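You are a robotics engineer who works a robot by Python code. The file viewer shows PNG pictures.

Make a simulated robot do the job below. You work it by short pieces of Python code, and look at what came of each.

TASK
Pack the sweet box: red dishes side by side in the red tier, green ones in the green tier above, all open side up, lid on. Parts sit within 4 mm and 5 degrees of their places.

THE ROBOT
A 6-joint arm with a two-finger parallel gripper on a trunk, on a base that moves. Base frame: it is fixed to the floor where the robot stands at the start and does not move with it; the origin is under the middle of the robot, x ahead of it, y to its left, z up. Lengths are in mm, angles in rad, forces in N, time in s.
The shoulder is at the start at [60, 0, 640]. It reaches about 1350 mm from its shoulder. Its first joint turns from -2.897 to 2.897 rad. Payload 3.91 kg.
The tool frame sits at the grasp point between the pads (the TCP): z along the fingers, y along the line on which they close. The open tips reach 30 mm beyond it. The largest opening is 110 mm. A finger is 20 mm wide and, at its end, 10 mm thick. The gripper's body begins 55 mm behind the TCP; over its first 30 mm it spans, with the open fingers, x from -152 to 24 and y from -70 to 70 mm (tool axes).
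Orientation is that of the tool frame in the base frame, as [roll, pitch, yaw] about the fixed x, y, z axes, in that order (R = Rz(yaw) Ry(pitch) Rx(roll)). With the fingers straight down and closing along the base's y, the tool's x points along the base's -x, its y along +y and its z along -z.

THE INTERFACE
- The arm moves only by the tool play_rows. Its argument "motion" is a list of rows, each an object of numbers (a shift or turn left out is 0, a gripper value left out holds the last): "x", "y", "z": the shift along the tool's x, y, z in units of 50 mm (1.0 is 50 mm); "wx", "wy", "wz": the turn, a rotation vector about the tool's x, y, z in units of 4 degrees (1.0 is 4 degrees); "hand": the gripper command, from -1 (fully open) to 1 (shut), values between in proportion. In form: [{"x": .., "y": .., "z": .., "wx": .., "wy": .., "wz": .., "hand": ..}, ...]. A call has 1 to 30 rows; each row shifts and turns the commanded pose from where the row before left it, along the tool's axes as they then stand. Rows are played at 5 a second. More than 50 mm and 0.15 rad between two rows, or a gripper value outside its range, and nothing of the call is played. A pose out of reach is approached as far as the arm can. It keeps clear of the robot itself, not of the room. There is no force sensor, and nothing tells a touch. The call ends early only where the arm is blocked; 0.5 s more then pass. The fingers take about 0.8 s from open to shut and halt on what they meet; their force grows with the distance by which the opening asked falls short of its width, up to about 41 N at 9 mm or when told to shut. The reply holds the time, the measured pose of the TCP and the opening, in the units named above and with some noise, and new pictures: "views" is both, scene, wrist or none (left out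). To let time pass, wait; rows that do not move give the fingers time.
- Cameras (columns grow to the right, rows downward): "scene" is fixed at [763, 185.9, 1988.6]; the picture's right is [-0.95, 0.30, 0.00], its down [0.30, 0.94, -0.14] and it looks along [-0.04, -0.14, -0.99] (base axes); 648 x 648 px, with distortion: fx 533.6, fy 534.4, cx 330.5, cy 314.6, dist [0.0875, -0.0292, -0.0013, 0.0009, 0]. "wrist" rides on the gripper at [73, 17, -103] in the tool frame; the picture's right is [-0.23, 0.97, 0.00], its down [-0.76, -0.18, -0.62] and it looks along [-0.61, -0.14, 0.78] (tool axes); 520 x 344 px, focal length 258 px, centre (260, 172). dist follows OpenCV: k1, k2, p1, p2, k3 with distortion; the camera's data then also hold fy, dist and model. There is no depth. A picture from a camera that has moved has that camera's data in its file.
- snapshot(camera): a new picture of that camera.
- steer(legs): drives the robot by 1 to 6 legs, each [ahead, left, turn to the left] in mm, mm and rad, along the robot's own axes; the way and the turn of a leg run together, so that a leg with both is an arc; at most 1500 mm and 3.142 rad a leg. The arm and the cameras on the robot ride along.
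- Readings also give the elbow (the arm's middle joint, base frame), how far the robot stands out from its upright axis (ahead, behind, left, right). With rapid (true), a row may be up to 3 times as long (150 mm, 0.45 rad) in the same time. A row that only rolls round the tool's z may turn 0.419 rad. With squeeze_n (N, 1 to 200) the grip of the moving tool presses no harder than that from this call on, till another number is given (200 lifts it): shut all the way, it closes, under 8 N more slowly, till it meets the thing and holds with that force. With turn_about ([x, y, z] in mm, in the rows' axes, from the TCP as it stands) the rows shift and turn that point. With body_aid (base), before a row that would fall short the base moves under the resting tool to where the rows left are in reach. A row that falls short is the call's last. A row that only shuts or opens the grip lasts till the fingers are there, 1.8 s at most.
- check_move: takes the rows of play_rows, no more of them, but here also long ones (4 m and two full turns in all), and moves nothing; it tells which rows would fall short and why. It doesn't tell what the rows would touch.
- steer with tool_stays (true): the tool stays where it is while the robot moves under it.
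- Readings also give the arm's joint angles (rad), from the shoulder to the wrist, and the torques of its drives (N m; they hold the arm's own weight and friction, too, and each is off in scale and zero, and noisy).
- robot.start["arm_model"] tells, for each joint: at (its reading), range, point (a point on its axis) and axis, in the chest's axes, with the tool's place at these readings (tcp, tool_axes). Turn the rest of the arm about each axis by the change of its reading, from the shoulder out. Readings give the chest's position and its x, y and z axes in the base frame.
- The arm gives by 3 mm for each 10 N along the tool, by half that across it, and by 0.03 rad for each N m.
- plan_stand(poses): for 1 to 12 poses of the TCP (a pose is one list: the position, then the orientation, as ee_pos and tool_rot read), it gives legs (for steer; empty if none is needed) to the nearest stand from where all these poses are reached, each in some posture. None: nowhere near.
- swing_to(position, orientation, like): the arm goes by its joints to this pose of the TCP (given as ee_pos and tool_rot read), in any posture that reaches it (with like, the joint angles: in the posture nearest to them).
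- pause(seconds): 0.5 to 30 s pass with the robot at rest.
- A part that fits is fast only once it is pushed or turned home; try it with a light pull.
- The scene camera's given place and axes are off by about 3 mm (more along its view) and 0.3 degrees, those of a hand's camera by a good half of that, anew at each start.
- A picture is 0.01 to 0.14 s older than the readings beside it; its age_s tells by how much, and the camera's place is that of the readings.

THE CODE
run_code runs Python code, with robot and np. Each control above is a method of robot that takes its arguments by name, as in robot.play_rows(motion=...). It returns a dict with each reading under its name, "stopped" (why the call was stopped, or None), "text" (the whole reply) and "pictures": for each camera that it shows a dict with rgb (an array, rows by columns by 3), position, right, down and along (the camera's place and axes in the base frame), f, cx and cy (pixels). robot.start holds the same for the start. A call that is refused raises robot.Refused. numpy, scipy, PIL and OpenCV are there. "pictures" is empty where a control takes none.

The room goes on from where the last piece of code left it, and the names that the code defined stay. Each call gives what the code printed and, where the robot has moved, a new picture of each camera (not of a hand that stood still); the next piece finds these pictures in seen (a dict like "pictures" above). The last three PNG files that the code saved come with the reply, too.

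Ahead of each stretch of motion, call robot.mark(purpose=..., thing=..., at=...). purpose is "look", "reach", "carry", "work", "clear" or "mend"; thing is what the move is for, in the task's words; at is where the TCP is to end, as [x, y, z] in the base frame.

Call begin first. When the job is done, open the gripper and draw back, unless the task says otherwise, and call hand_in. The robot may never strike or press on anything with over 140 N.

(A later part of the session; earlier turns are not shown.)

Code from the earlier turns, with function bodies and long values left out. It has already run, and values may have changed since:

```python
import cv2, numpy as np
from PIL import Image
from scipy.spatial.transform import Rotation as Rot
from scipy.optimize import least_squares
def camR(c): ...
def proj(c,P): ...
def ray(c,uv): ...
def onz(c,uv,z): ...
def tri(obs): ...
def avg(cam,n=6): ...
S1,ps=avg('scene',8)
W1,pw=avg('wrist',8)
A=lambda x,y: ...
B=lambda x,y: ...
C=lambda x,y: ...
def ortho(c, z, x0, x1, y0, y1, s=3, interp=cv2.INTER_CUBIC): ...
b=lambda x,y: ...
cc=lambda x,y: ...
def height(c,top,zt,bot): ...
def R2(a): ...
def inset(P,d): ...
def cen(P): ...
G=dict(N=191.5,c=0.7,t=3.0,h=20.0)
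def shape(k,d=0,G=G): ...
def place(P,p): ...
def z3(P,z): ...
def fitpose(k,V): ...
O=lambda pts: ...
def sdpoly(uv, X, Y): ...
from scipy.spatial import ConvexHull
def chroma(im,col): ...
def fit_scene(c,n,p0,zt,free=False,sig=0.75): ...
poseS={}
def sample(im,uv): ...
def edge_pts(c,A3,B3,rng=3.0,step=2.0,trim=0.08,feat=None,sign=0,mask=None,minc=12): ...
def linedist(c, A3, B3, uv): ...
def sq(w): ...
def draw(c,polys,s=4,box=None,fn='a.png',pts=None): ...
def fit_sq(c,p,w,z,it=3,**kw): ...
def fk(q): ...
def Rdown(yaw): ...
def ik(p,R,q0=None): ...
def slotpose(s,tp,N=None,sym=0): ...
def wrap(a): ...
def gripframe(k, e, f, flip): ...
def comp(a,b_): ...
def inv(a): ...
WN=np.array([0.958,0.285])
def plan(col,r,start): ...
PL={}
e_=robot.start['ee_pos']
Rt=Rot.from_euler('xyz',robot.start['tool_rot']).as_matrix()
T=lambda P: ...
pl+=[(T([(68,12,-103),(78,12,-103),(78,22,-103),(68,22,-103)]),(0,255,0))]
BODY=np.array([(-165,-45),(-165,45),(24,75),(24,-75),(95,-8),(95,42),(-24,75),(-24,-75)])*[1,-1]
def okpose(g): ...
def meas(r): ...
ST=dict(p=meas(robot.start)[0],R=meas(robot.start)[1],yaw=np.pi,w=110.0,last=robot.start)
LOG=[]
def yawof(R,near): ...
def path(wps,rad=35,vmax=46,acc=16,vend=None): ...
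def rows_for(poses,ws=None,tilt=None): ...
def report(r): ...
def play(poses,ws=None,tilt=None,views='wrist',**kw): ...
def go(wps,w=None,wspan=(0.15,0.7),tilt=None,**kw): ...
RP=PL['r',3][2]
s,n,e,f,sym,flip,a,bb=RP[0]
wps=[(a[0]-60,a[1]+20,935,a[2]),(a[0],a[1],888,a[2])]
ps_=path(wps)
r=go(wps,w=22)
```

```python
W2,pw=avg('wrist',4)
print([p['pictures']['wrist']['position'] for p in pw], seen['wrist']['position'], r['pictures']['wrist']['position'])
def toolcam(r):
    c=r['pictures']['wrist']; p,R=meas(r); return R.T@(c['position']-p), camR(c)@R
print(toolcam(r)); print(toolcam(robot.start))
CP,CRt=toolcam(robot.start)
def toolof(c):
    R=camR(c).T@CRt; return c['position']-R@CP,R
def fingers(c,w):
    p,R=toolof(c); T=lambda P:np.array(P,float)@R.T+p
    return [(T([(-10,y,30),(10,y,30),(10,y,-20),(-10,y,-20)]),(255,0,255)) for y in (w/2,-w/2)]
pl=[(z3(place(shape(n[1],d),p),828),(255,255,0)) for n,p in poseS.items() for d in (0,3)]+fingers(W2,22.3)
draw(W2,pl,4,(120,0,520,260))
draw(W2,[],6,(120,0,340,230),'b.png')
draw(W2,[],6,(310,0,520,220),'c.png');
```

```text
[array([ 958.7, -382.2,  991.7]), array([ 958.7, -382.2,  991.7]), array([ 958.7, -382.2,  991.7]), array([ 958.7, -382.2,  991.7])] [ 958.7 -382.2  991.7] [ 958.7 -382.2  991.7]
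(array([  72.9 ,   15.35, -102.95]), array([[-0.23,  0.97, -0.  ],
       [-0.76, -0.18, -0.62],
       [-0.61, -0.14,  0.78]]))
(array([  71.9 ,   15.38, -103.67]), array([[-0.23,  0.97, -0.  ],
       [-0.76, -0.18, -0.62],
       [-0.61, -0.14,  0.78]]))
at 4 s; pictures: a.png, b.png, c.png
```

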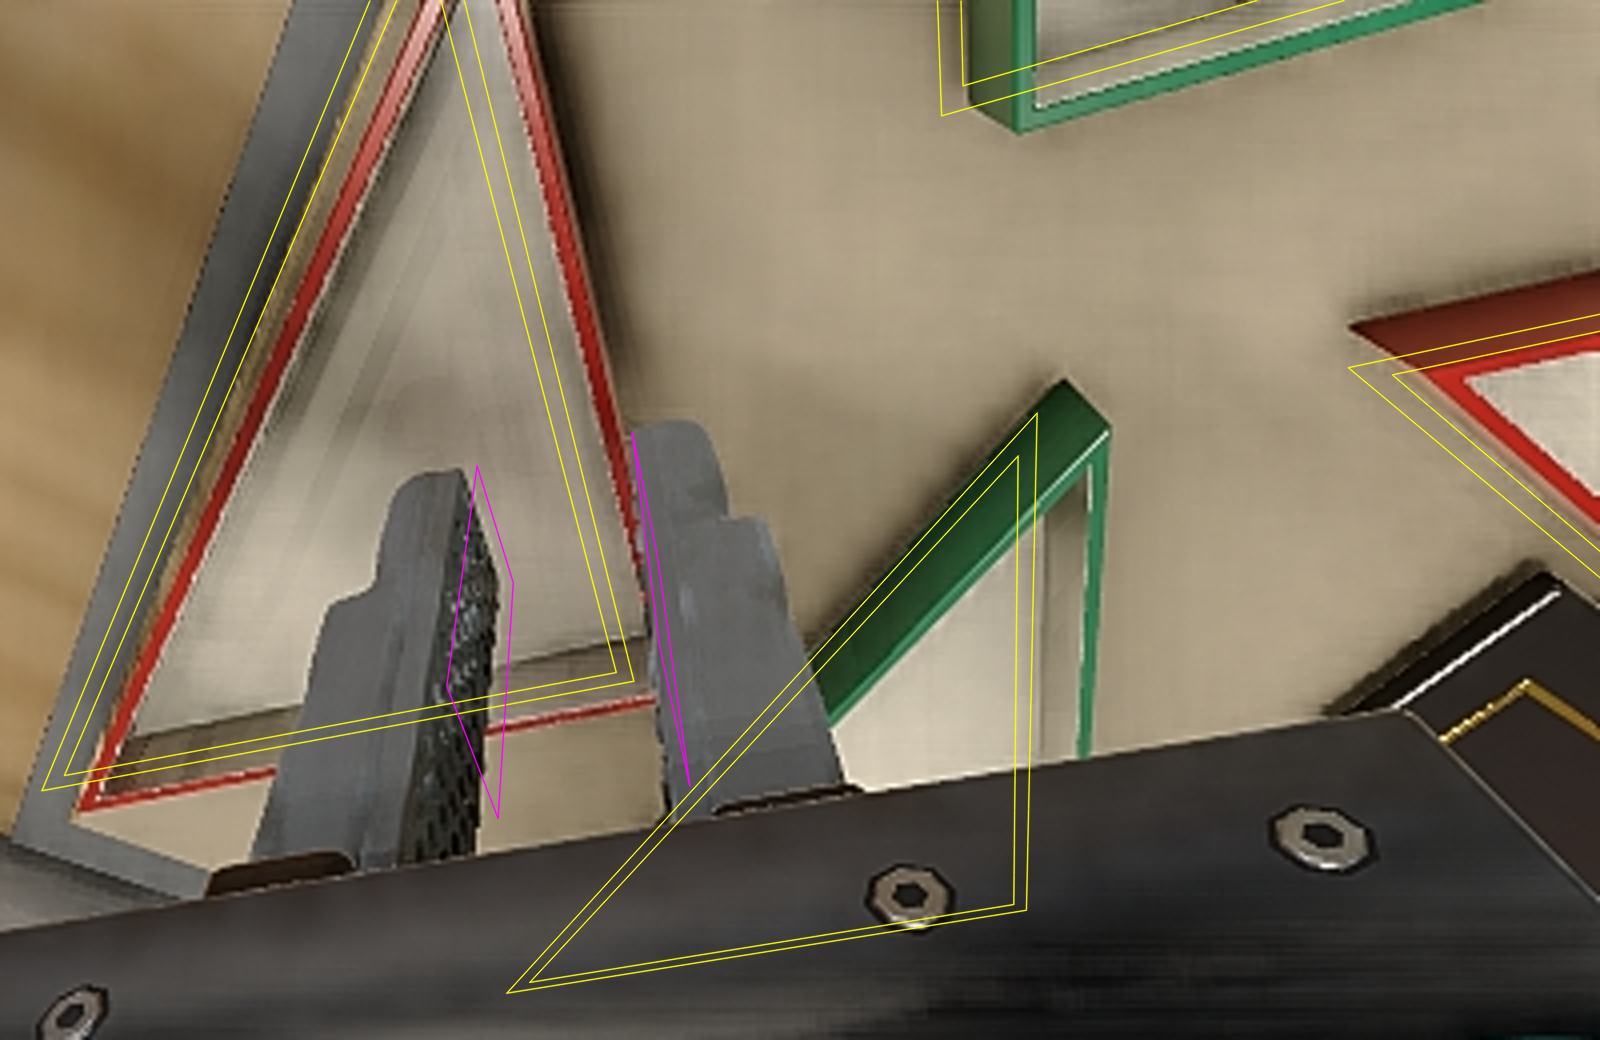

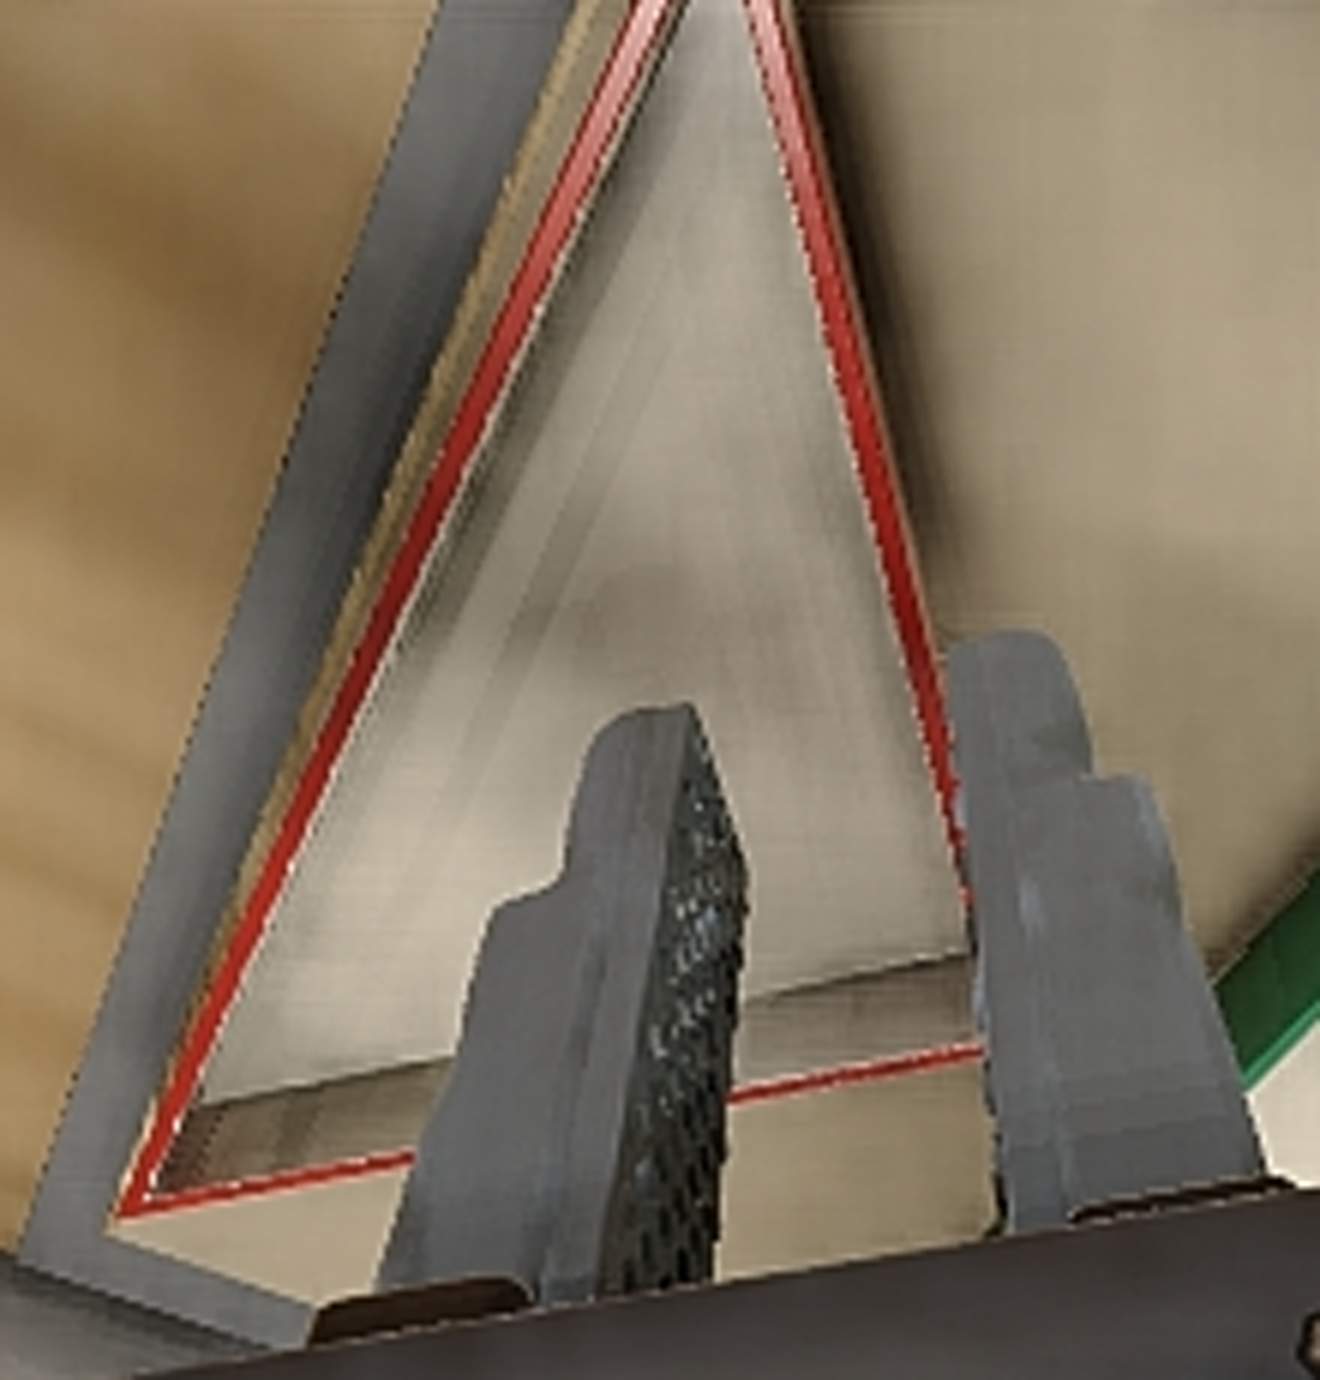

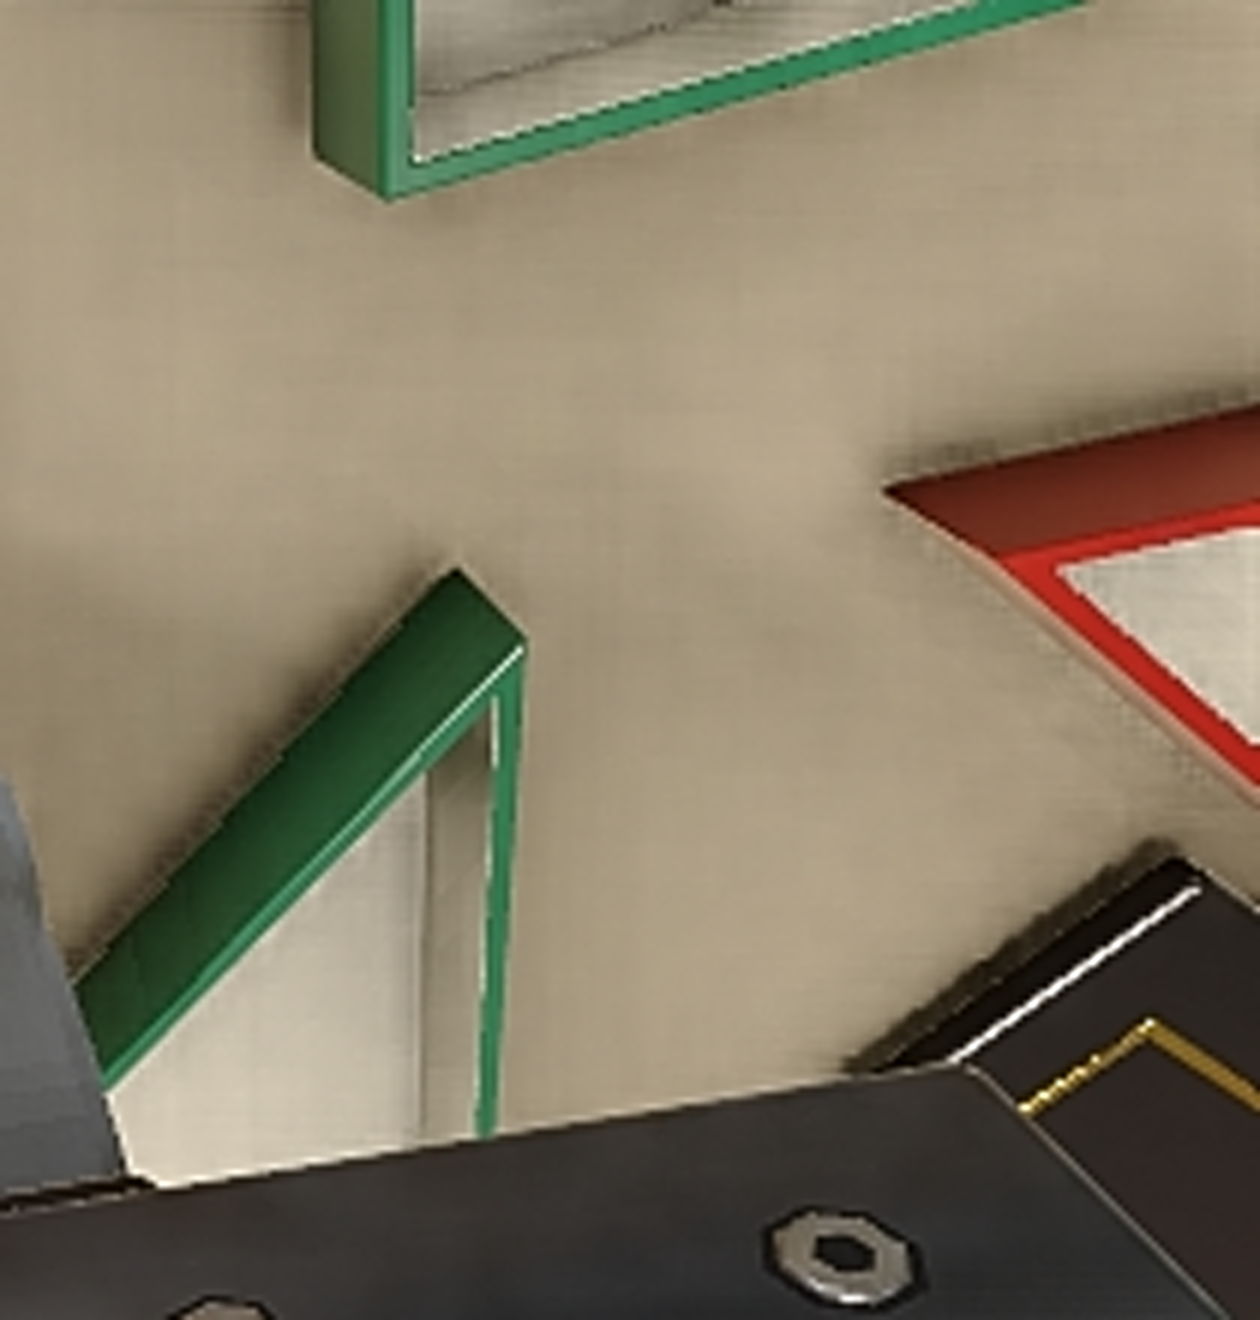

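```python
def robot_mask(c,w):
    # True = free view
    p,R=toolof(c); T=lambda P:np.array(P,float)@R.T+p
    m=np.ones((344,520),np.uint8)
    cv2.fillPoly(m,[np.array([(0,320),(54,238),(470,173),(500,168),(520,190),(520,344),(0,344)])],0)
    for sg in (1,-1):
        y0=sg*(w/2-0.5)
        for th,za,zb in ((13.5,31,0),(19.5,12,-30),(24,-15,-56)):
            P=[(x,y,z) for x in (-11.5,11.5) for y in (y0,y0+sg*th) for z in (za,zb)]
            uv=proj(c,T(P)); cv2.fillConvexPoly(m,uv[ConvexHull(uv).vertices].round().astype(np.int32),0)
    return cv2.erode(m,np.ones((5,5),np.uint8))>0
def dish_edges(k,T,G=G):
    # T: function dish-frame (x,y,z: z=0 at rim) -> world ; returns candidate edges
    o=shape(k,0,G); i_=shape(k,G['t'],G); n=len(o); out=[]
    for j in range(n):
        f=lambda S,z:(T(np.r_[S[j],z]),T(np.r_[S[(j+1)%n],z]))
        out.append((('in',j),f(i_,0))); out.append((('top',j),f(o,0))); out.append((('bot',j),f(o,-G['h'])))
    return dict(out)
def Tof(q):
    # q: x,y,yaw,z,tiltx,tilty
    q=np.r_[q,np.zeros(6-len(q))]; R=Rot.from_rotvec([q[4],q[5],0]).as_matrix()@Rot.from_euler('z',q[2]).as_matrix(); t=np.array([q[0],q[1],q[3]])
    return lambda P:np.asarray(P)@R.T+t
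def feat_of(c,col):
    im=c['rgb'].astype(float)
    return im[...,1] if col=='r' else im[...,0]
def collect(c,n,q,mask,rng=2.0,kinds=('in','top','bot'),G=G,coarse=False):
    E=dish_edges(n[1],Tof(q),G); F=feat_of(c,n[0]) if not coarse else -chroma(c['rgb'],n[0])*120; obs={}
    for (kind,j),(A_,B_) in E.items():
        if kind not in kinds: continue
        At,Bt=E['top',j]; d=Bt-At; outn=np.array([d[1],-d[0],0]); outn/=np.linalg.norm(outn); face=(c['position']-At)@outn
        if kind=='top' and face>-0.5: continue
        if kind=='bot' and face<0.5: continue
        if min((A_-c['position'])@camR(c)[2],(B_-c['position'])@camR(c)[2])<20: continue
        # picture normal (-dy,dx) points outward for CCW-from-above polygons
        uv,st=edge_pts(c,A_,B_,rng=rng,feat=F,sign=(-1 if kind=='in' else 1),mask=mask,minc=10,trim=0.05)
        if len(uv)>=3: obs[kind,j]=uv
    return obs
def resid(c,n,q,obs,G=G):
    E=dish_edges(n[1],Tof(q),G)
    return np.concatenate([linedist(c,*E[k],uv) for k,uv in obs.items()]) if obs else np.zeros(0)
def fit_dish(c,n,q,mask,free=(0,1,2),rngs=(12,5,2,1.5),kinds=('in','top','bot'),prior=None,verbose=True,G=G):
    q=np.r_[q,np.zeros(6-len(q))]; free=list(free); sc=np.array([1,1,.01,1,.01,.01])[free]; q00=q.copy()
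    pr=np.array(prior if prior is not None else [30,30,20,30,20,20])[free]
    for rg in rngs:
        obs=collect(c,n,q,mask,rg,kinds,G,coarse=rg>4)
        def res(d):
            qq=q.copy(); qq[free]+=d*sc; return np.r_[resid(c,n,qq,obs,G),(qq-q00)[free]/sc/pr]
        s=least_squares(res,np.zeros(len(free)),loss='cauchy' if rg<4 else 'soft_l1',f_scale=max(0.3,rg/8)); q[free]+=s.x*sc
    r_=resid(c,n,q,obs,G)
    if verbose: print(n,'xy',q[:2],'yaw %.2f z %.2f'%(np.degrees(q[2]),q[3]),'tilt',np.degrees(q[4:]),'mad %.2f'%(1.48*np.median(np.abs(r_)) if len(r_) else -1),{f'{k[0]}{k[1]}':len(v) for k,v in obs.items()})
    return q,obs
def outl(n,q,col=(0,255,255)):
    T=Tof(q); return [(T(z3(shape(n[1],d),0)),col) for d in (0,G['t'])]
m2=robot_mask(W2,22.3); F2={}
for n in ['rL2','gM','gL1','rM']:
    p=poseS[n]; F2[n]=fit_dish(W2,n,[p[0]+5,p[1]-2,p[2],833],m2,free=(0,1,2,3) if n=='rL2' else (0,1,2),rngs=(14,8,5,2,1.5)); print('   d',F2[n][0][:2]-p[:2])
draw(W2,sum([outl(n,F2[n][0]) for n in F2],[]),4,(120,0,520,260),pts=np.concatenate([v for n in F2 for v in F2[n][1].values()]))
CH,CA=np.array(r['chest position']),np.array(r['chest axes']).T; print(fk(r['joint angles'])[0],r['ee_pos'],toolof(W2)[0])
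```

```text
rL2 xy [1043.01 -344.74] yaw 24.80 z 836.53 tilt [0. 0.] mad 0.80 {'in0': 22, 'top0': 27, 'in1': 18, 'top1': 19, 'in2': 11, 'bot2': 8}
   d [-10.24  -5.5 ]
gM xy [ 903.33 -337.31] yaw -72.76 z 833.00 tilt [0. 0.] mad 0.41 {'in2': 48, 'top2': 63}
   d [6.44 0.99]
gL1 xy [1033.31 -209.3 ] yaw 16.70 z 833.00 tilt [0. 0.] mad 0.18 {'in0': 11, 'bot0': 14, 'in2': 23}
   d [1.74 9.45]
rM xy [ 880.39 -195.31] yaw 105.55 z 833.00 tilt [0. 0.] mad 0.17 {'in0': 11, 'in2': 20, 'bot2': 35}
   d [ 9.06 -5.01]
[1006.89 -325.21  894.12] [1009.0, -326.6, 889.1] [1008.52 -327.89  888.16]
at 4 s; pictures: a.png
```

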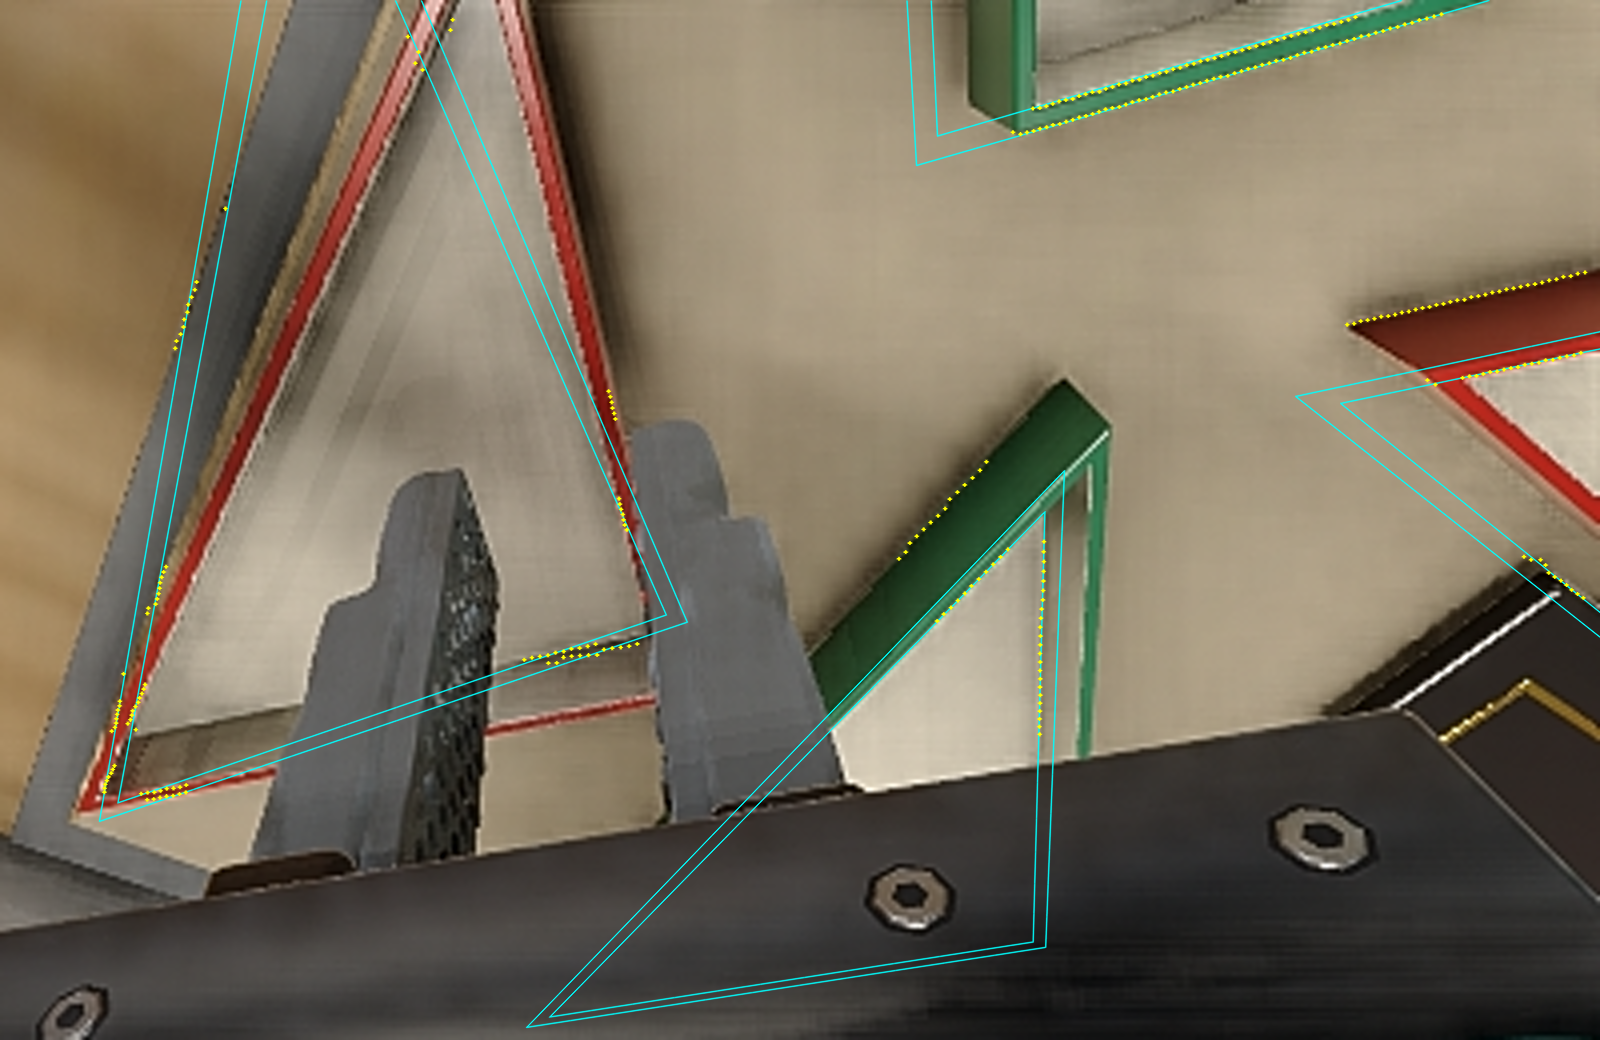

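```python
U=lambda x,y:np.array([(x+.5)/4-.5+120,(y+.5)/4-.5])
cor=[('gM',2,U(1020,132)),('gL1',0,U(1110,428)),('rM',1,U(1420,372)),('rL2',1,U(80,812))]
Pw=np.array([np.r_[place(shape(n[1]),poseS[n])[j],828] for n,j,_ in cor])
print(Pw)
for (n,j,u),P in zip(cor,Pw): print(n,onz(W2,u,828)[0]-P, tri([(S1,proj(S1,P)[0]),(W2,u)]))
s=least_squares(lambda d:(proj(W2,Pw+d)-np.array([c[2] for c in cor])).ravel(),np.zeros(3)); print(s.x,s.fun); d=s.x
for n in ['rL2','gM','gL1','rM']:
    p=poseS[n]; F2[n]=fit_dish(W2,n,[p[0]+d[0],p[1]+d[1],p[2],828+d[2]],m2,free=(0,1,2,3),rngs=(5,3,2,1.5)); print('   d',F2[n][0][:2]-p[:2])
draw(W2,sum([outl(n,F2[n][0]) for n in F2],[]),4,(120,0,520,260),pts=np.concatenate([v for n in F2 for v in F2[n][1].values()]));
```

```text
[[ 939.15 -325.53  828.  ]
 [ 950.39 -275.6   828.  ]
 [ 874.9  -120.85  828.  ]
 [1152.2  -344.83  828.  ]]
gM [-7.05  9.51  0.  ] (array([ 935.7 , -320.55,  840.62]), [array([ 0.6 , -0.44]), array([-2.17,  3.12])])
gL1 [-7.7  11.03  0.  ] (array([ 946.17, -271.74,  838.94]), [array([ 1.01, -0.52]), array([-3.15,  3.18])])
rM [  26.75 -118.41    0.  ] (array([ 875.9 , -150.16,  729.71]), [array([ 3.01, -2.34]), array([-7.74,  7.51])])
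rL2 [-0.09  9.43  0.  ] (array([1147.6 , -338.96,  834.86]), [array([1.36, 0.86]), array([-3.85,  1.06])])
[ -3.16  21.78 -61.42] [-24.1    0.53 -28.09 -18.06  34.72  53.76  31.89 -35.61]
rL2 xy [1075.14 -282.93] yaw 15.36 z 764.82 tilt [0. 0.] mad 0.19 {'bot0': 3, 'in1': 17, 'top1': 17, 'in2': 14, 'bot2': 5}
   d [21.89 56.31]
gM xy [ 893.73 -316.52] yaw -73.20 z 766.58 tilt [0. 0.] mad -1.00 {}
   d [-3.16 21.78]
gL1 xy [1026.83 -196.14] yaw 16.68 z 767.15 tilt [0. 0.] mad 1.47 {'top2': 4}
   d [-4.74 22.61]
rM xy [ 871.1  -167.74] yaw 106.27 z 766.52 tilt [0. 0.] mad 0.83 {'in0': 3}
   d [-0.23 22.56]
at 4 s; pictures: a.png
```

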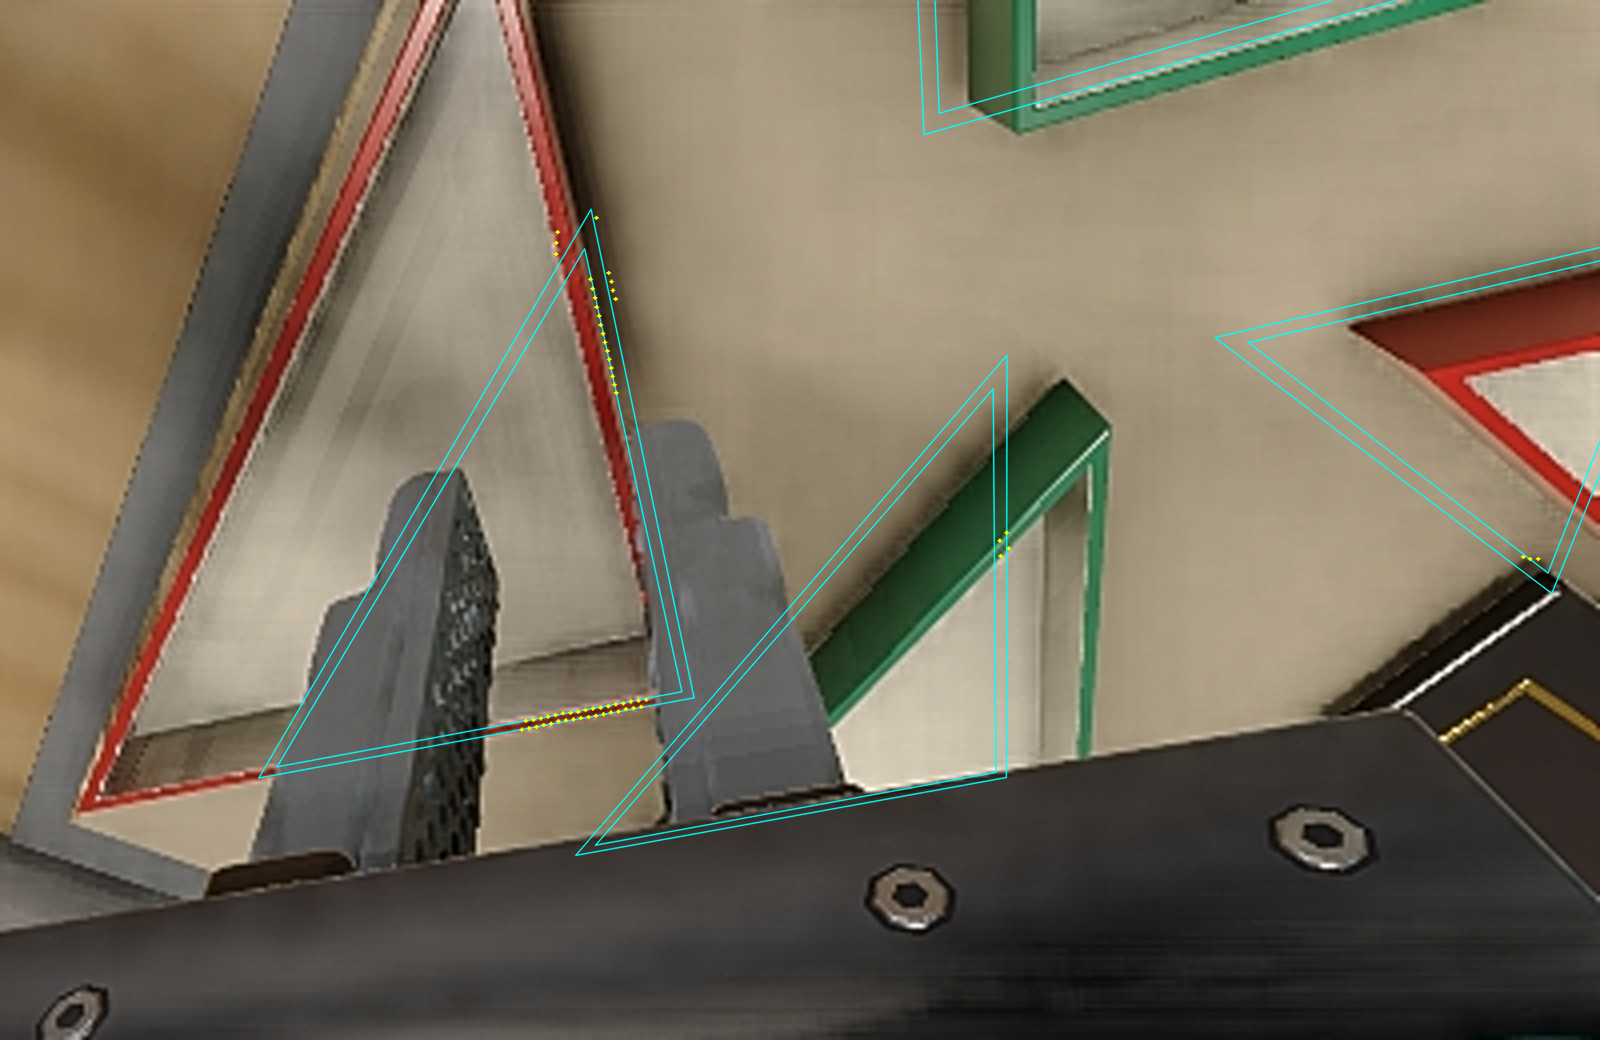

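```python
cor[2]=('rM',0,U(1420,372))
Pw=np.array([np.r_[place(shape(n[1]),poseS[n])[j],828] for n,j,_ in cor])
s=least_squares(lambda d:(proj(W2,Pw+d)-np.array([c[2] for c in cor])).ravel(),np.zeros(3)); print(s.x,s.fun); d=s.x
for n in ['rL2','gM','gL1','rM']:
    p=poseS[n]; F2[n]=fit_dish(W2,n,[p[0]+d[0],p[1]+d[1],p[2],828+d[2]],m2,free=(0,1,2,3),rngs=(5,3,2,1.5)); print('   d',F2[n][0][:2]-p[:2])
draw(W2,sum([outl(n,F2[n][0]) for n in F2],[]),4,(120,0,520,260),pts=np.concatenate([v for n in F2 for v in F2[n][1].values()]));
```

```text
[-6.72  7.4   4.16] [ 0.2  -1.12 -1.26 -0.11  0.86  2.47  0.18 -1.45]
rL2 xy [1046.47 -333.64] yaw 15.89 z 835.13 tilt [0. 0.] mad 0.43 {'in0': 115, 'top0': 122, 'in1': 26, 'top1': 29, 'in2': 69}
   d [-6.77  5.6 ]
gM xy [ 887.8  -321.85] yaw -72.99 z 810.12 tilt [0. 0.] mad 0.13 {'in1': 13, 'bot1': 6, 'in2': 45, 'top2': 59}
   d [-9.09 16.44]
gL1 xy [1022.89 -210.61] yaw 17.10 z 831.05 tilt [0. 0.] mad 0.37 {'in0': 17, 'bot0': 20, 'in2': 29, 'top2': 33}
   d [-8.68  8.14]
rM xy [ 862.9  -186.55] yaw 105.53 z 834.82 tilt [0. 0.] mad 0.01 {'bot0': 32, 'in2': 11, 'bot2': 29}
   d [-8.43  3.75]
at 4 s; pictures: a.png
```

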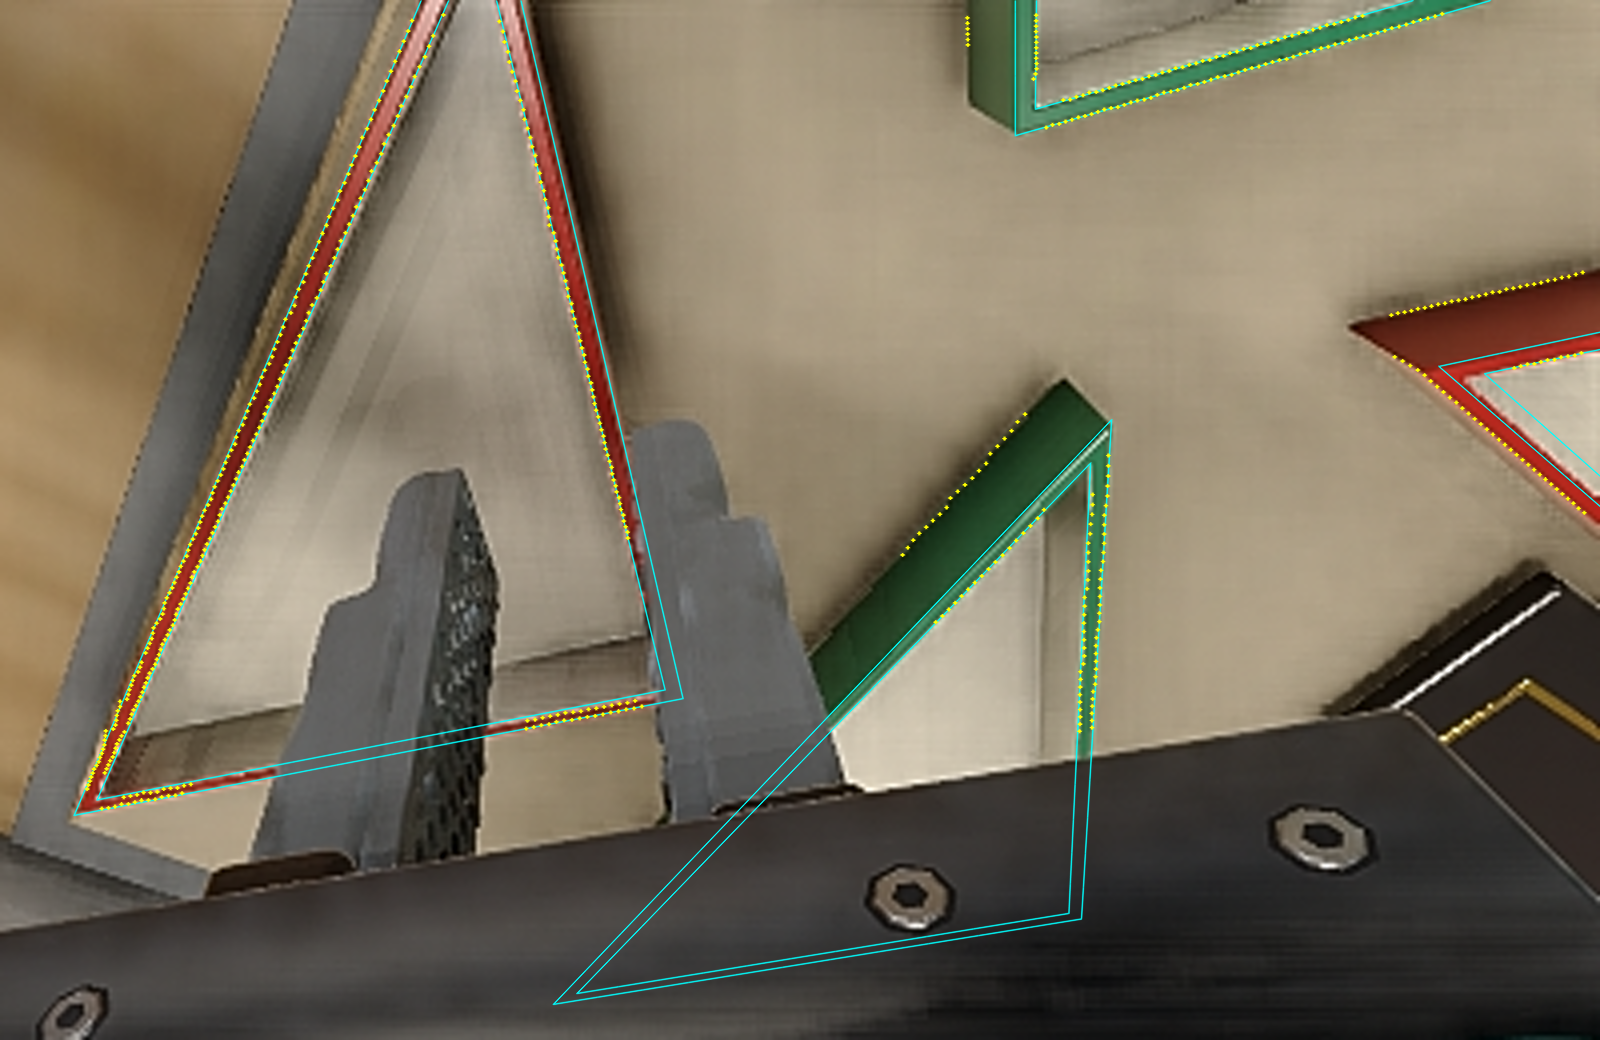

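```python
def camtool(c,CPx=None):
    d=dict(c); d['position']=np.array(CP if CPx is None else CPx); d['right'],d['down'],d['along']=CRt; return d
b6=lambda x,y:np.array([(x+.5)/6-.5+120,(y+.5)/6-.5])
ct=camtool(W2,[73,17,-103])
print(onz(ct,[b6(690,705),b6(750,868),b6(945,655)],30))
print(onz(ct,[C(492,402),C(529,480),C(1083,268),C(1083,372)],30))
print(CRt, toolcam(r)[1]-CRt, np.degrees(Rot.from_matrix(toolcam(r)[1].T@CRt).as_rotvec()))
draw(W1,[],10,(130,120,200,190),'a.png'); draw(W1,[],10,(345,70,415,140),'b.png'); draw(W2,[],10,(200,90,320,190),'c.png');
```

```text
[[ 11.32 -11.88  30.  ]
 [ -7.4  -11.15  30.  ]
 [ 10.8   12.4   30.  ]]
[[ 10.59 -55.64  30.  ]
 [ -8.6  -56.6   30.  ]
 [ 11.7   57.23  30.  ]
 [ -9.17  57.43  30.  ]]
[[-0.23  0.97 -0.  ]
 [-0.76 -0.18 -0.62]
 [-0.61 -0.14  0.78]] [[-0. -0.  0.]
 [-0. -0.  0.]
 [ 0. -0.  0.]] [-0.    0.17  0.16]
at 4 s; pictures: a.png, b.png, c.png
```

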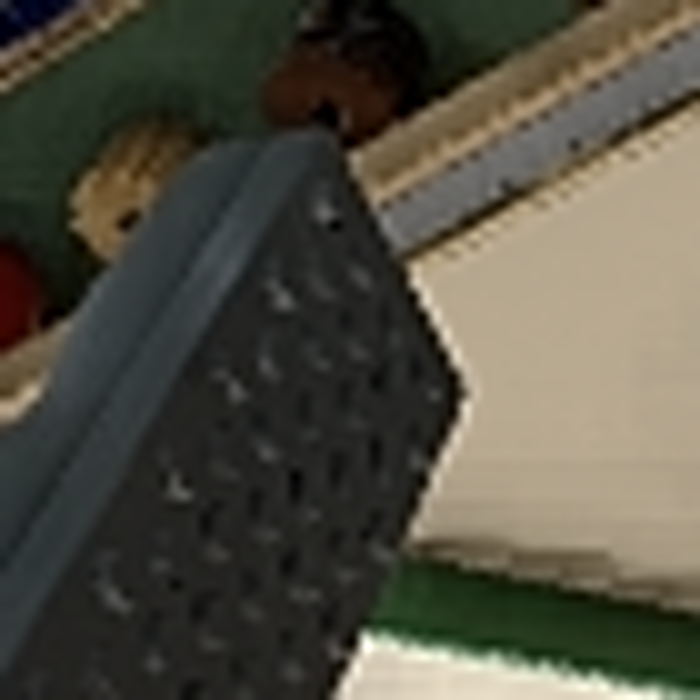

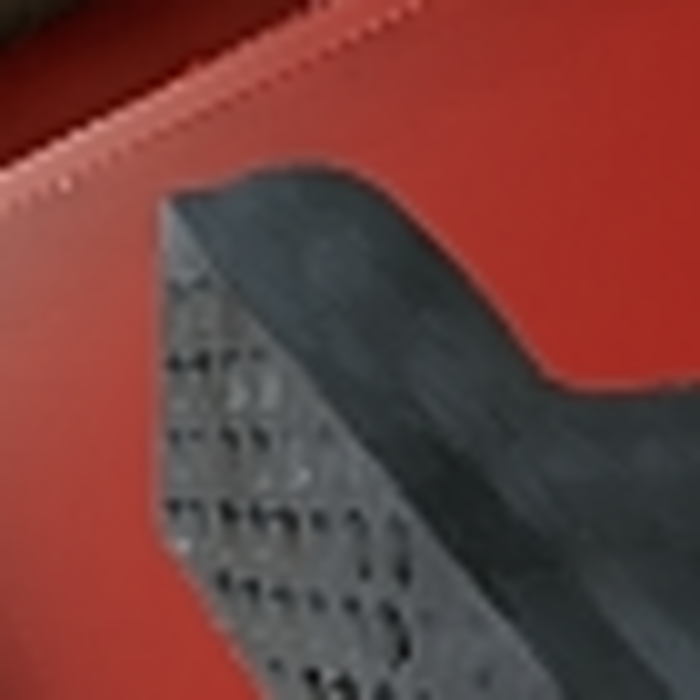

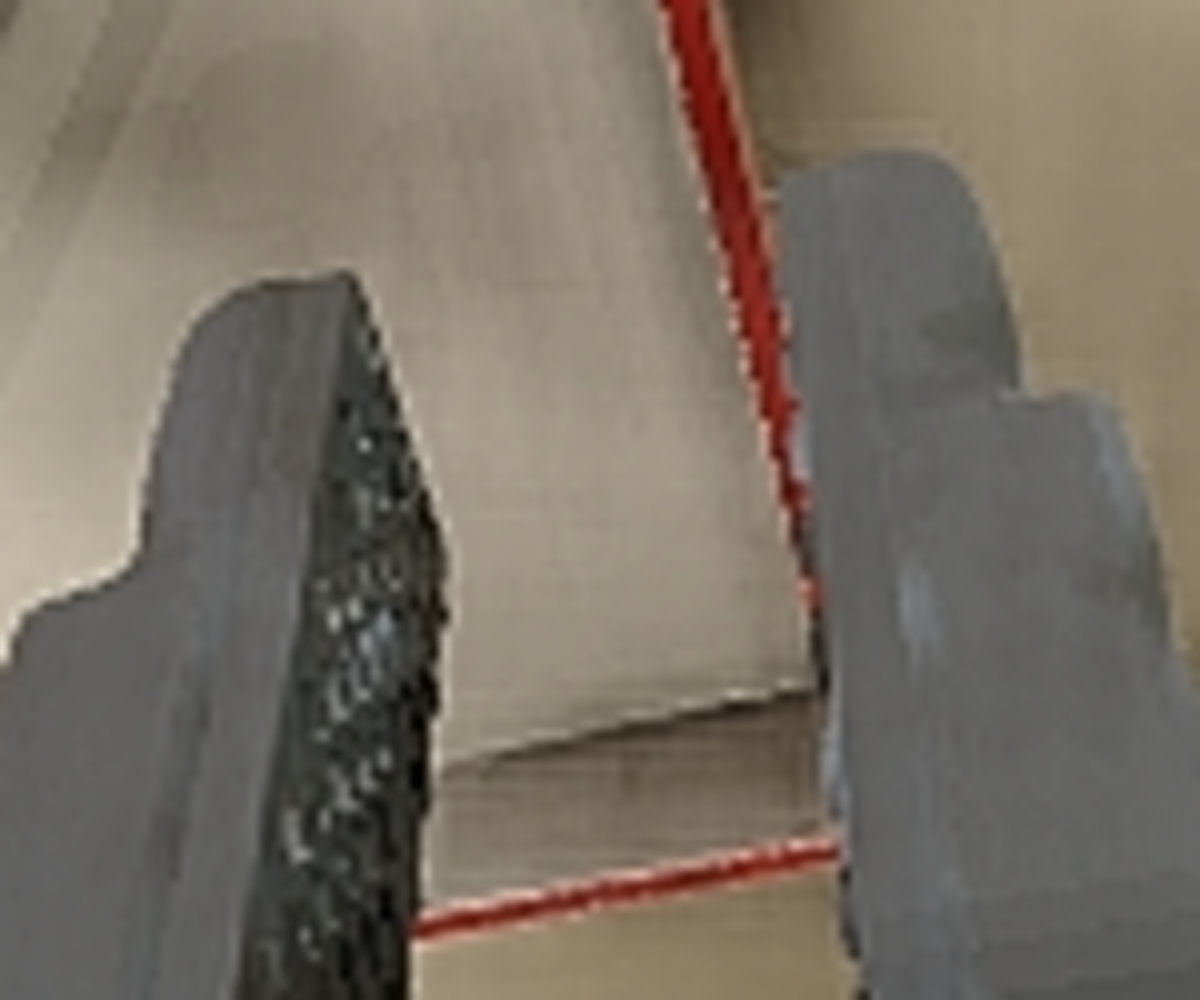

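```python
CP=np.array([71.5,16.4,-102.0])
CRt=camR(dict(right=[-.2267,.9740,0],down=[-.7619,-.1773,-.6229],along=[-.6067,-.1412,.7823]))
CRs=[toolcam(x)[1] for x in (robot.start,r)]; CRt=Rot.from_matrix(CRs).mean().as_matrix(); print(CRt.round(4).tolist())
def tool4(c):
    p,R=toolof(c); return np.r_[p,ST['yaw']+wrap(np.arctan2(R[1,0],R[0,0])-ST['yaw'])]
def cmd4(): return np.r_[ST['p'],ST['yaw']]
def aim(c,g,z):
    # commanded pose that brings the camera-derived tool pose to g (x,y,yaw), z
    t=tool4(c); want=np.r_[g[:2],z,t[3]+wrap(g[2]-t[3])]; return cmd4()+want-t
s,n,e,f,sym,flip,a,bb=RP[0]
q=F2['rL2'][0]; g=comp(q[:3],gripframe('L',e,f,flip)); tg=aim(W2,g,853); print(g,tool4(W2),tg)
r=go([(tg[0],tg[1],872,tg[3]),tg],rad=10)
W3=r['pictures']['wrist']; print(tool4(W3),toolcam(r)[0])
m3=robot_mask(W3,22.3); F3={}
for n in ['rL2','gL1']: F3[n]=fit_dish(W3,n,F2[n][0],m3,free=(0,1,2,3),rngs=(5,3,2,1.5))
draw(W3,sum([outl(n,F3[n][0]) for n in F3],[]),3,None,pts=np.concatenate([v for n in F3 for v in F3[n][1].values()]));
```

```text
[[-0.2286, 0.9735, -0.0014], [-0.7612, -0.1797, -0.6231], [-0.6069, -0.1414, 0.7821]]
[1003.72 -322.17   -2.08] [1009.2  -328.54  889.94    4.19] [1005.16 -320.82  851.06    4.21]
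t 5.3 pos [1004.6 -319.6  853.4] err [-0.56  1.22  2.34] rot err deg [ 0.06 -0.14 -0.3 ] w 22.3 stopped None tq [2.57, -64.73, 0.61, -21.44, 0.81, -0.16, -0.36]
[1004.28 -320.08  854.16    4.21] [  72.16   16.01 -102.77]
rL2 xy [1058.58 -342.36] yaw 16.07 z 723.97 tilt [0. 0.] mad 0.17 {'top0': 90, 'in2': 69, 'bot2': 67}
gL1 xy [1022.93 -214.9 ] yaw 17.46 z 838.92 tilt [0. 0.] mad 0.24 {'in0': 14, 'bot0': 18, 'in2': 11, 'top2': 16}
at 5 s; pictures: scene, wrist, a.png
```

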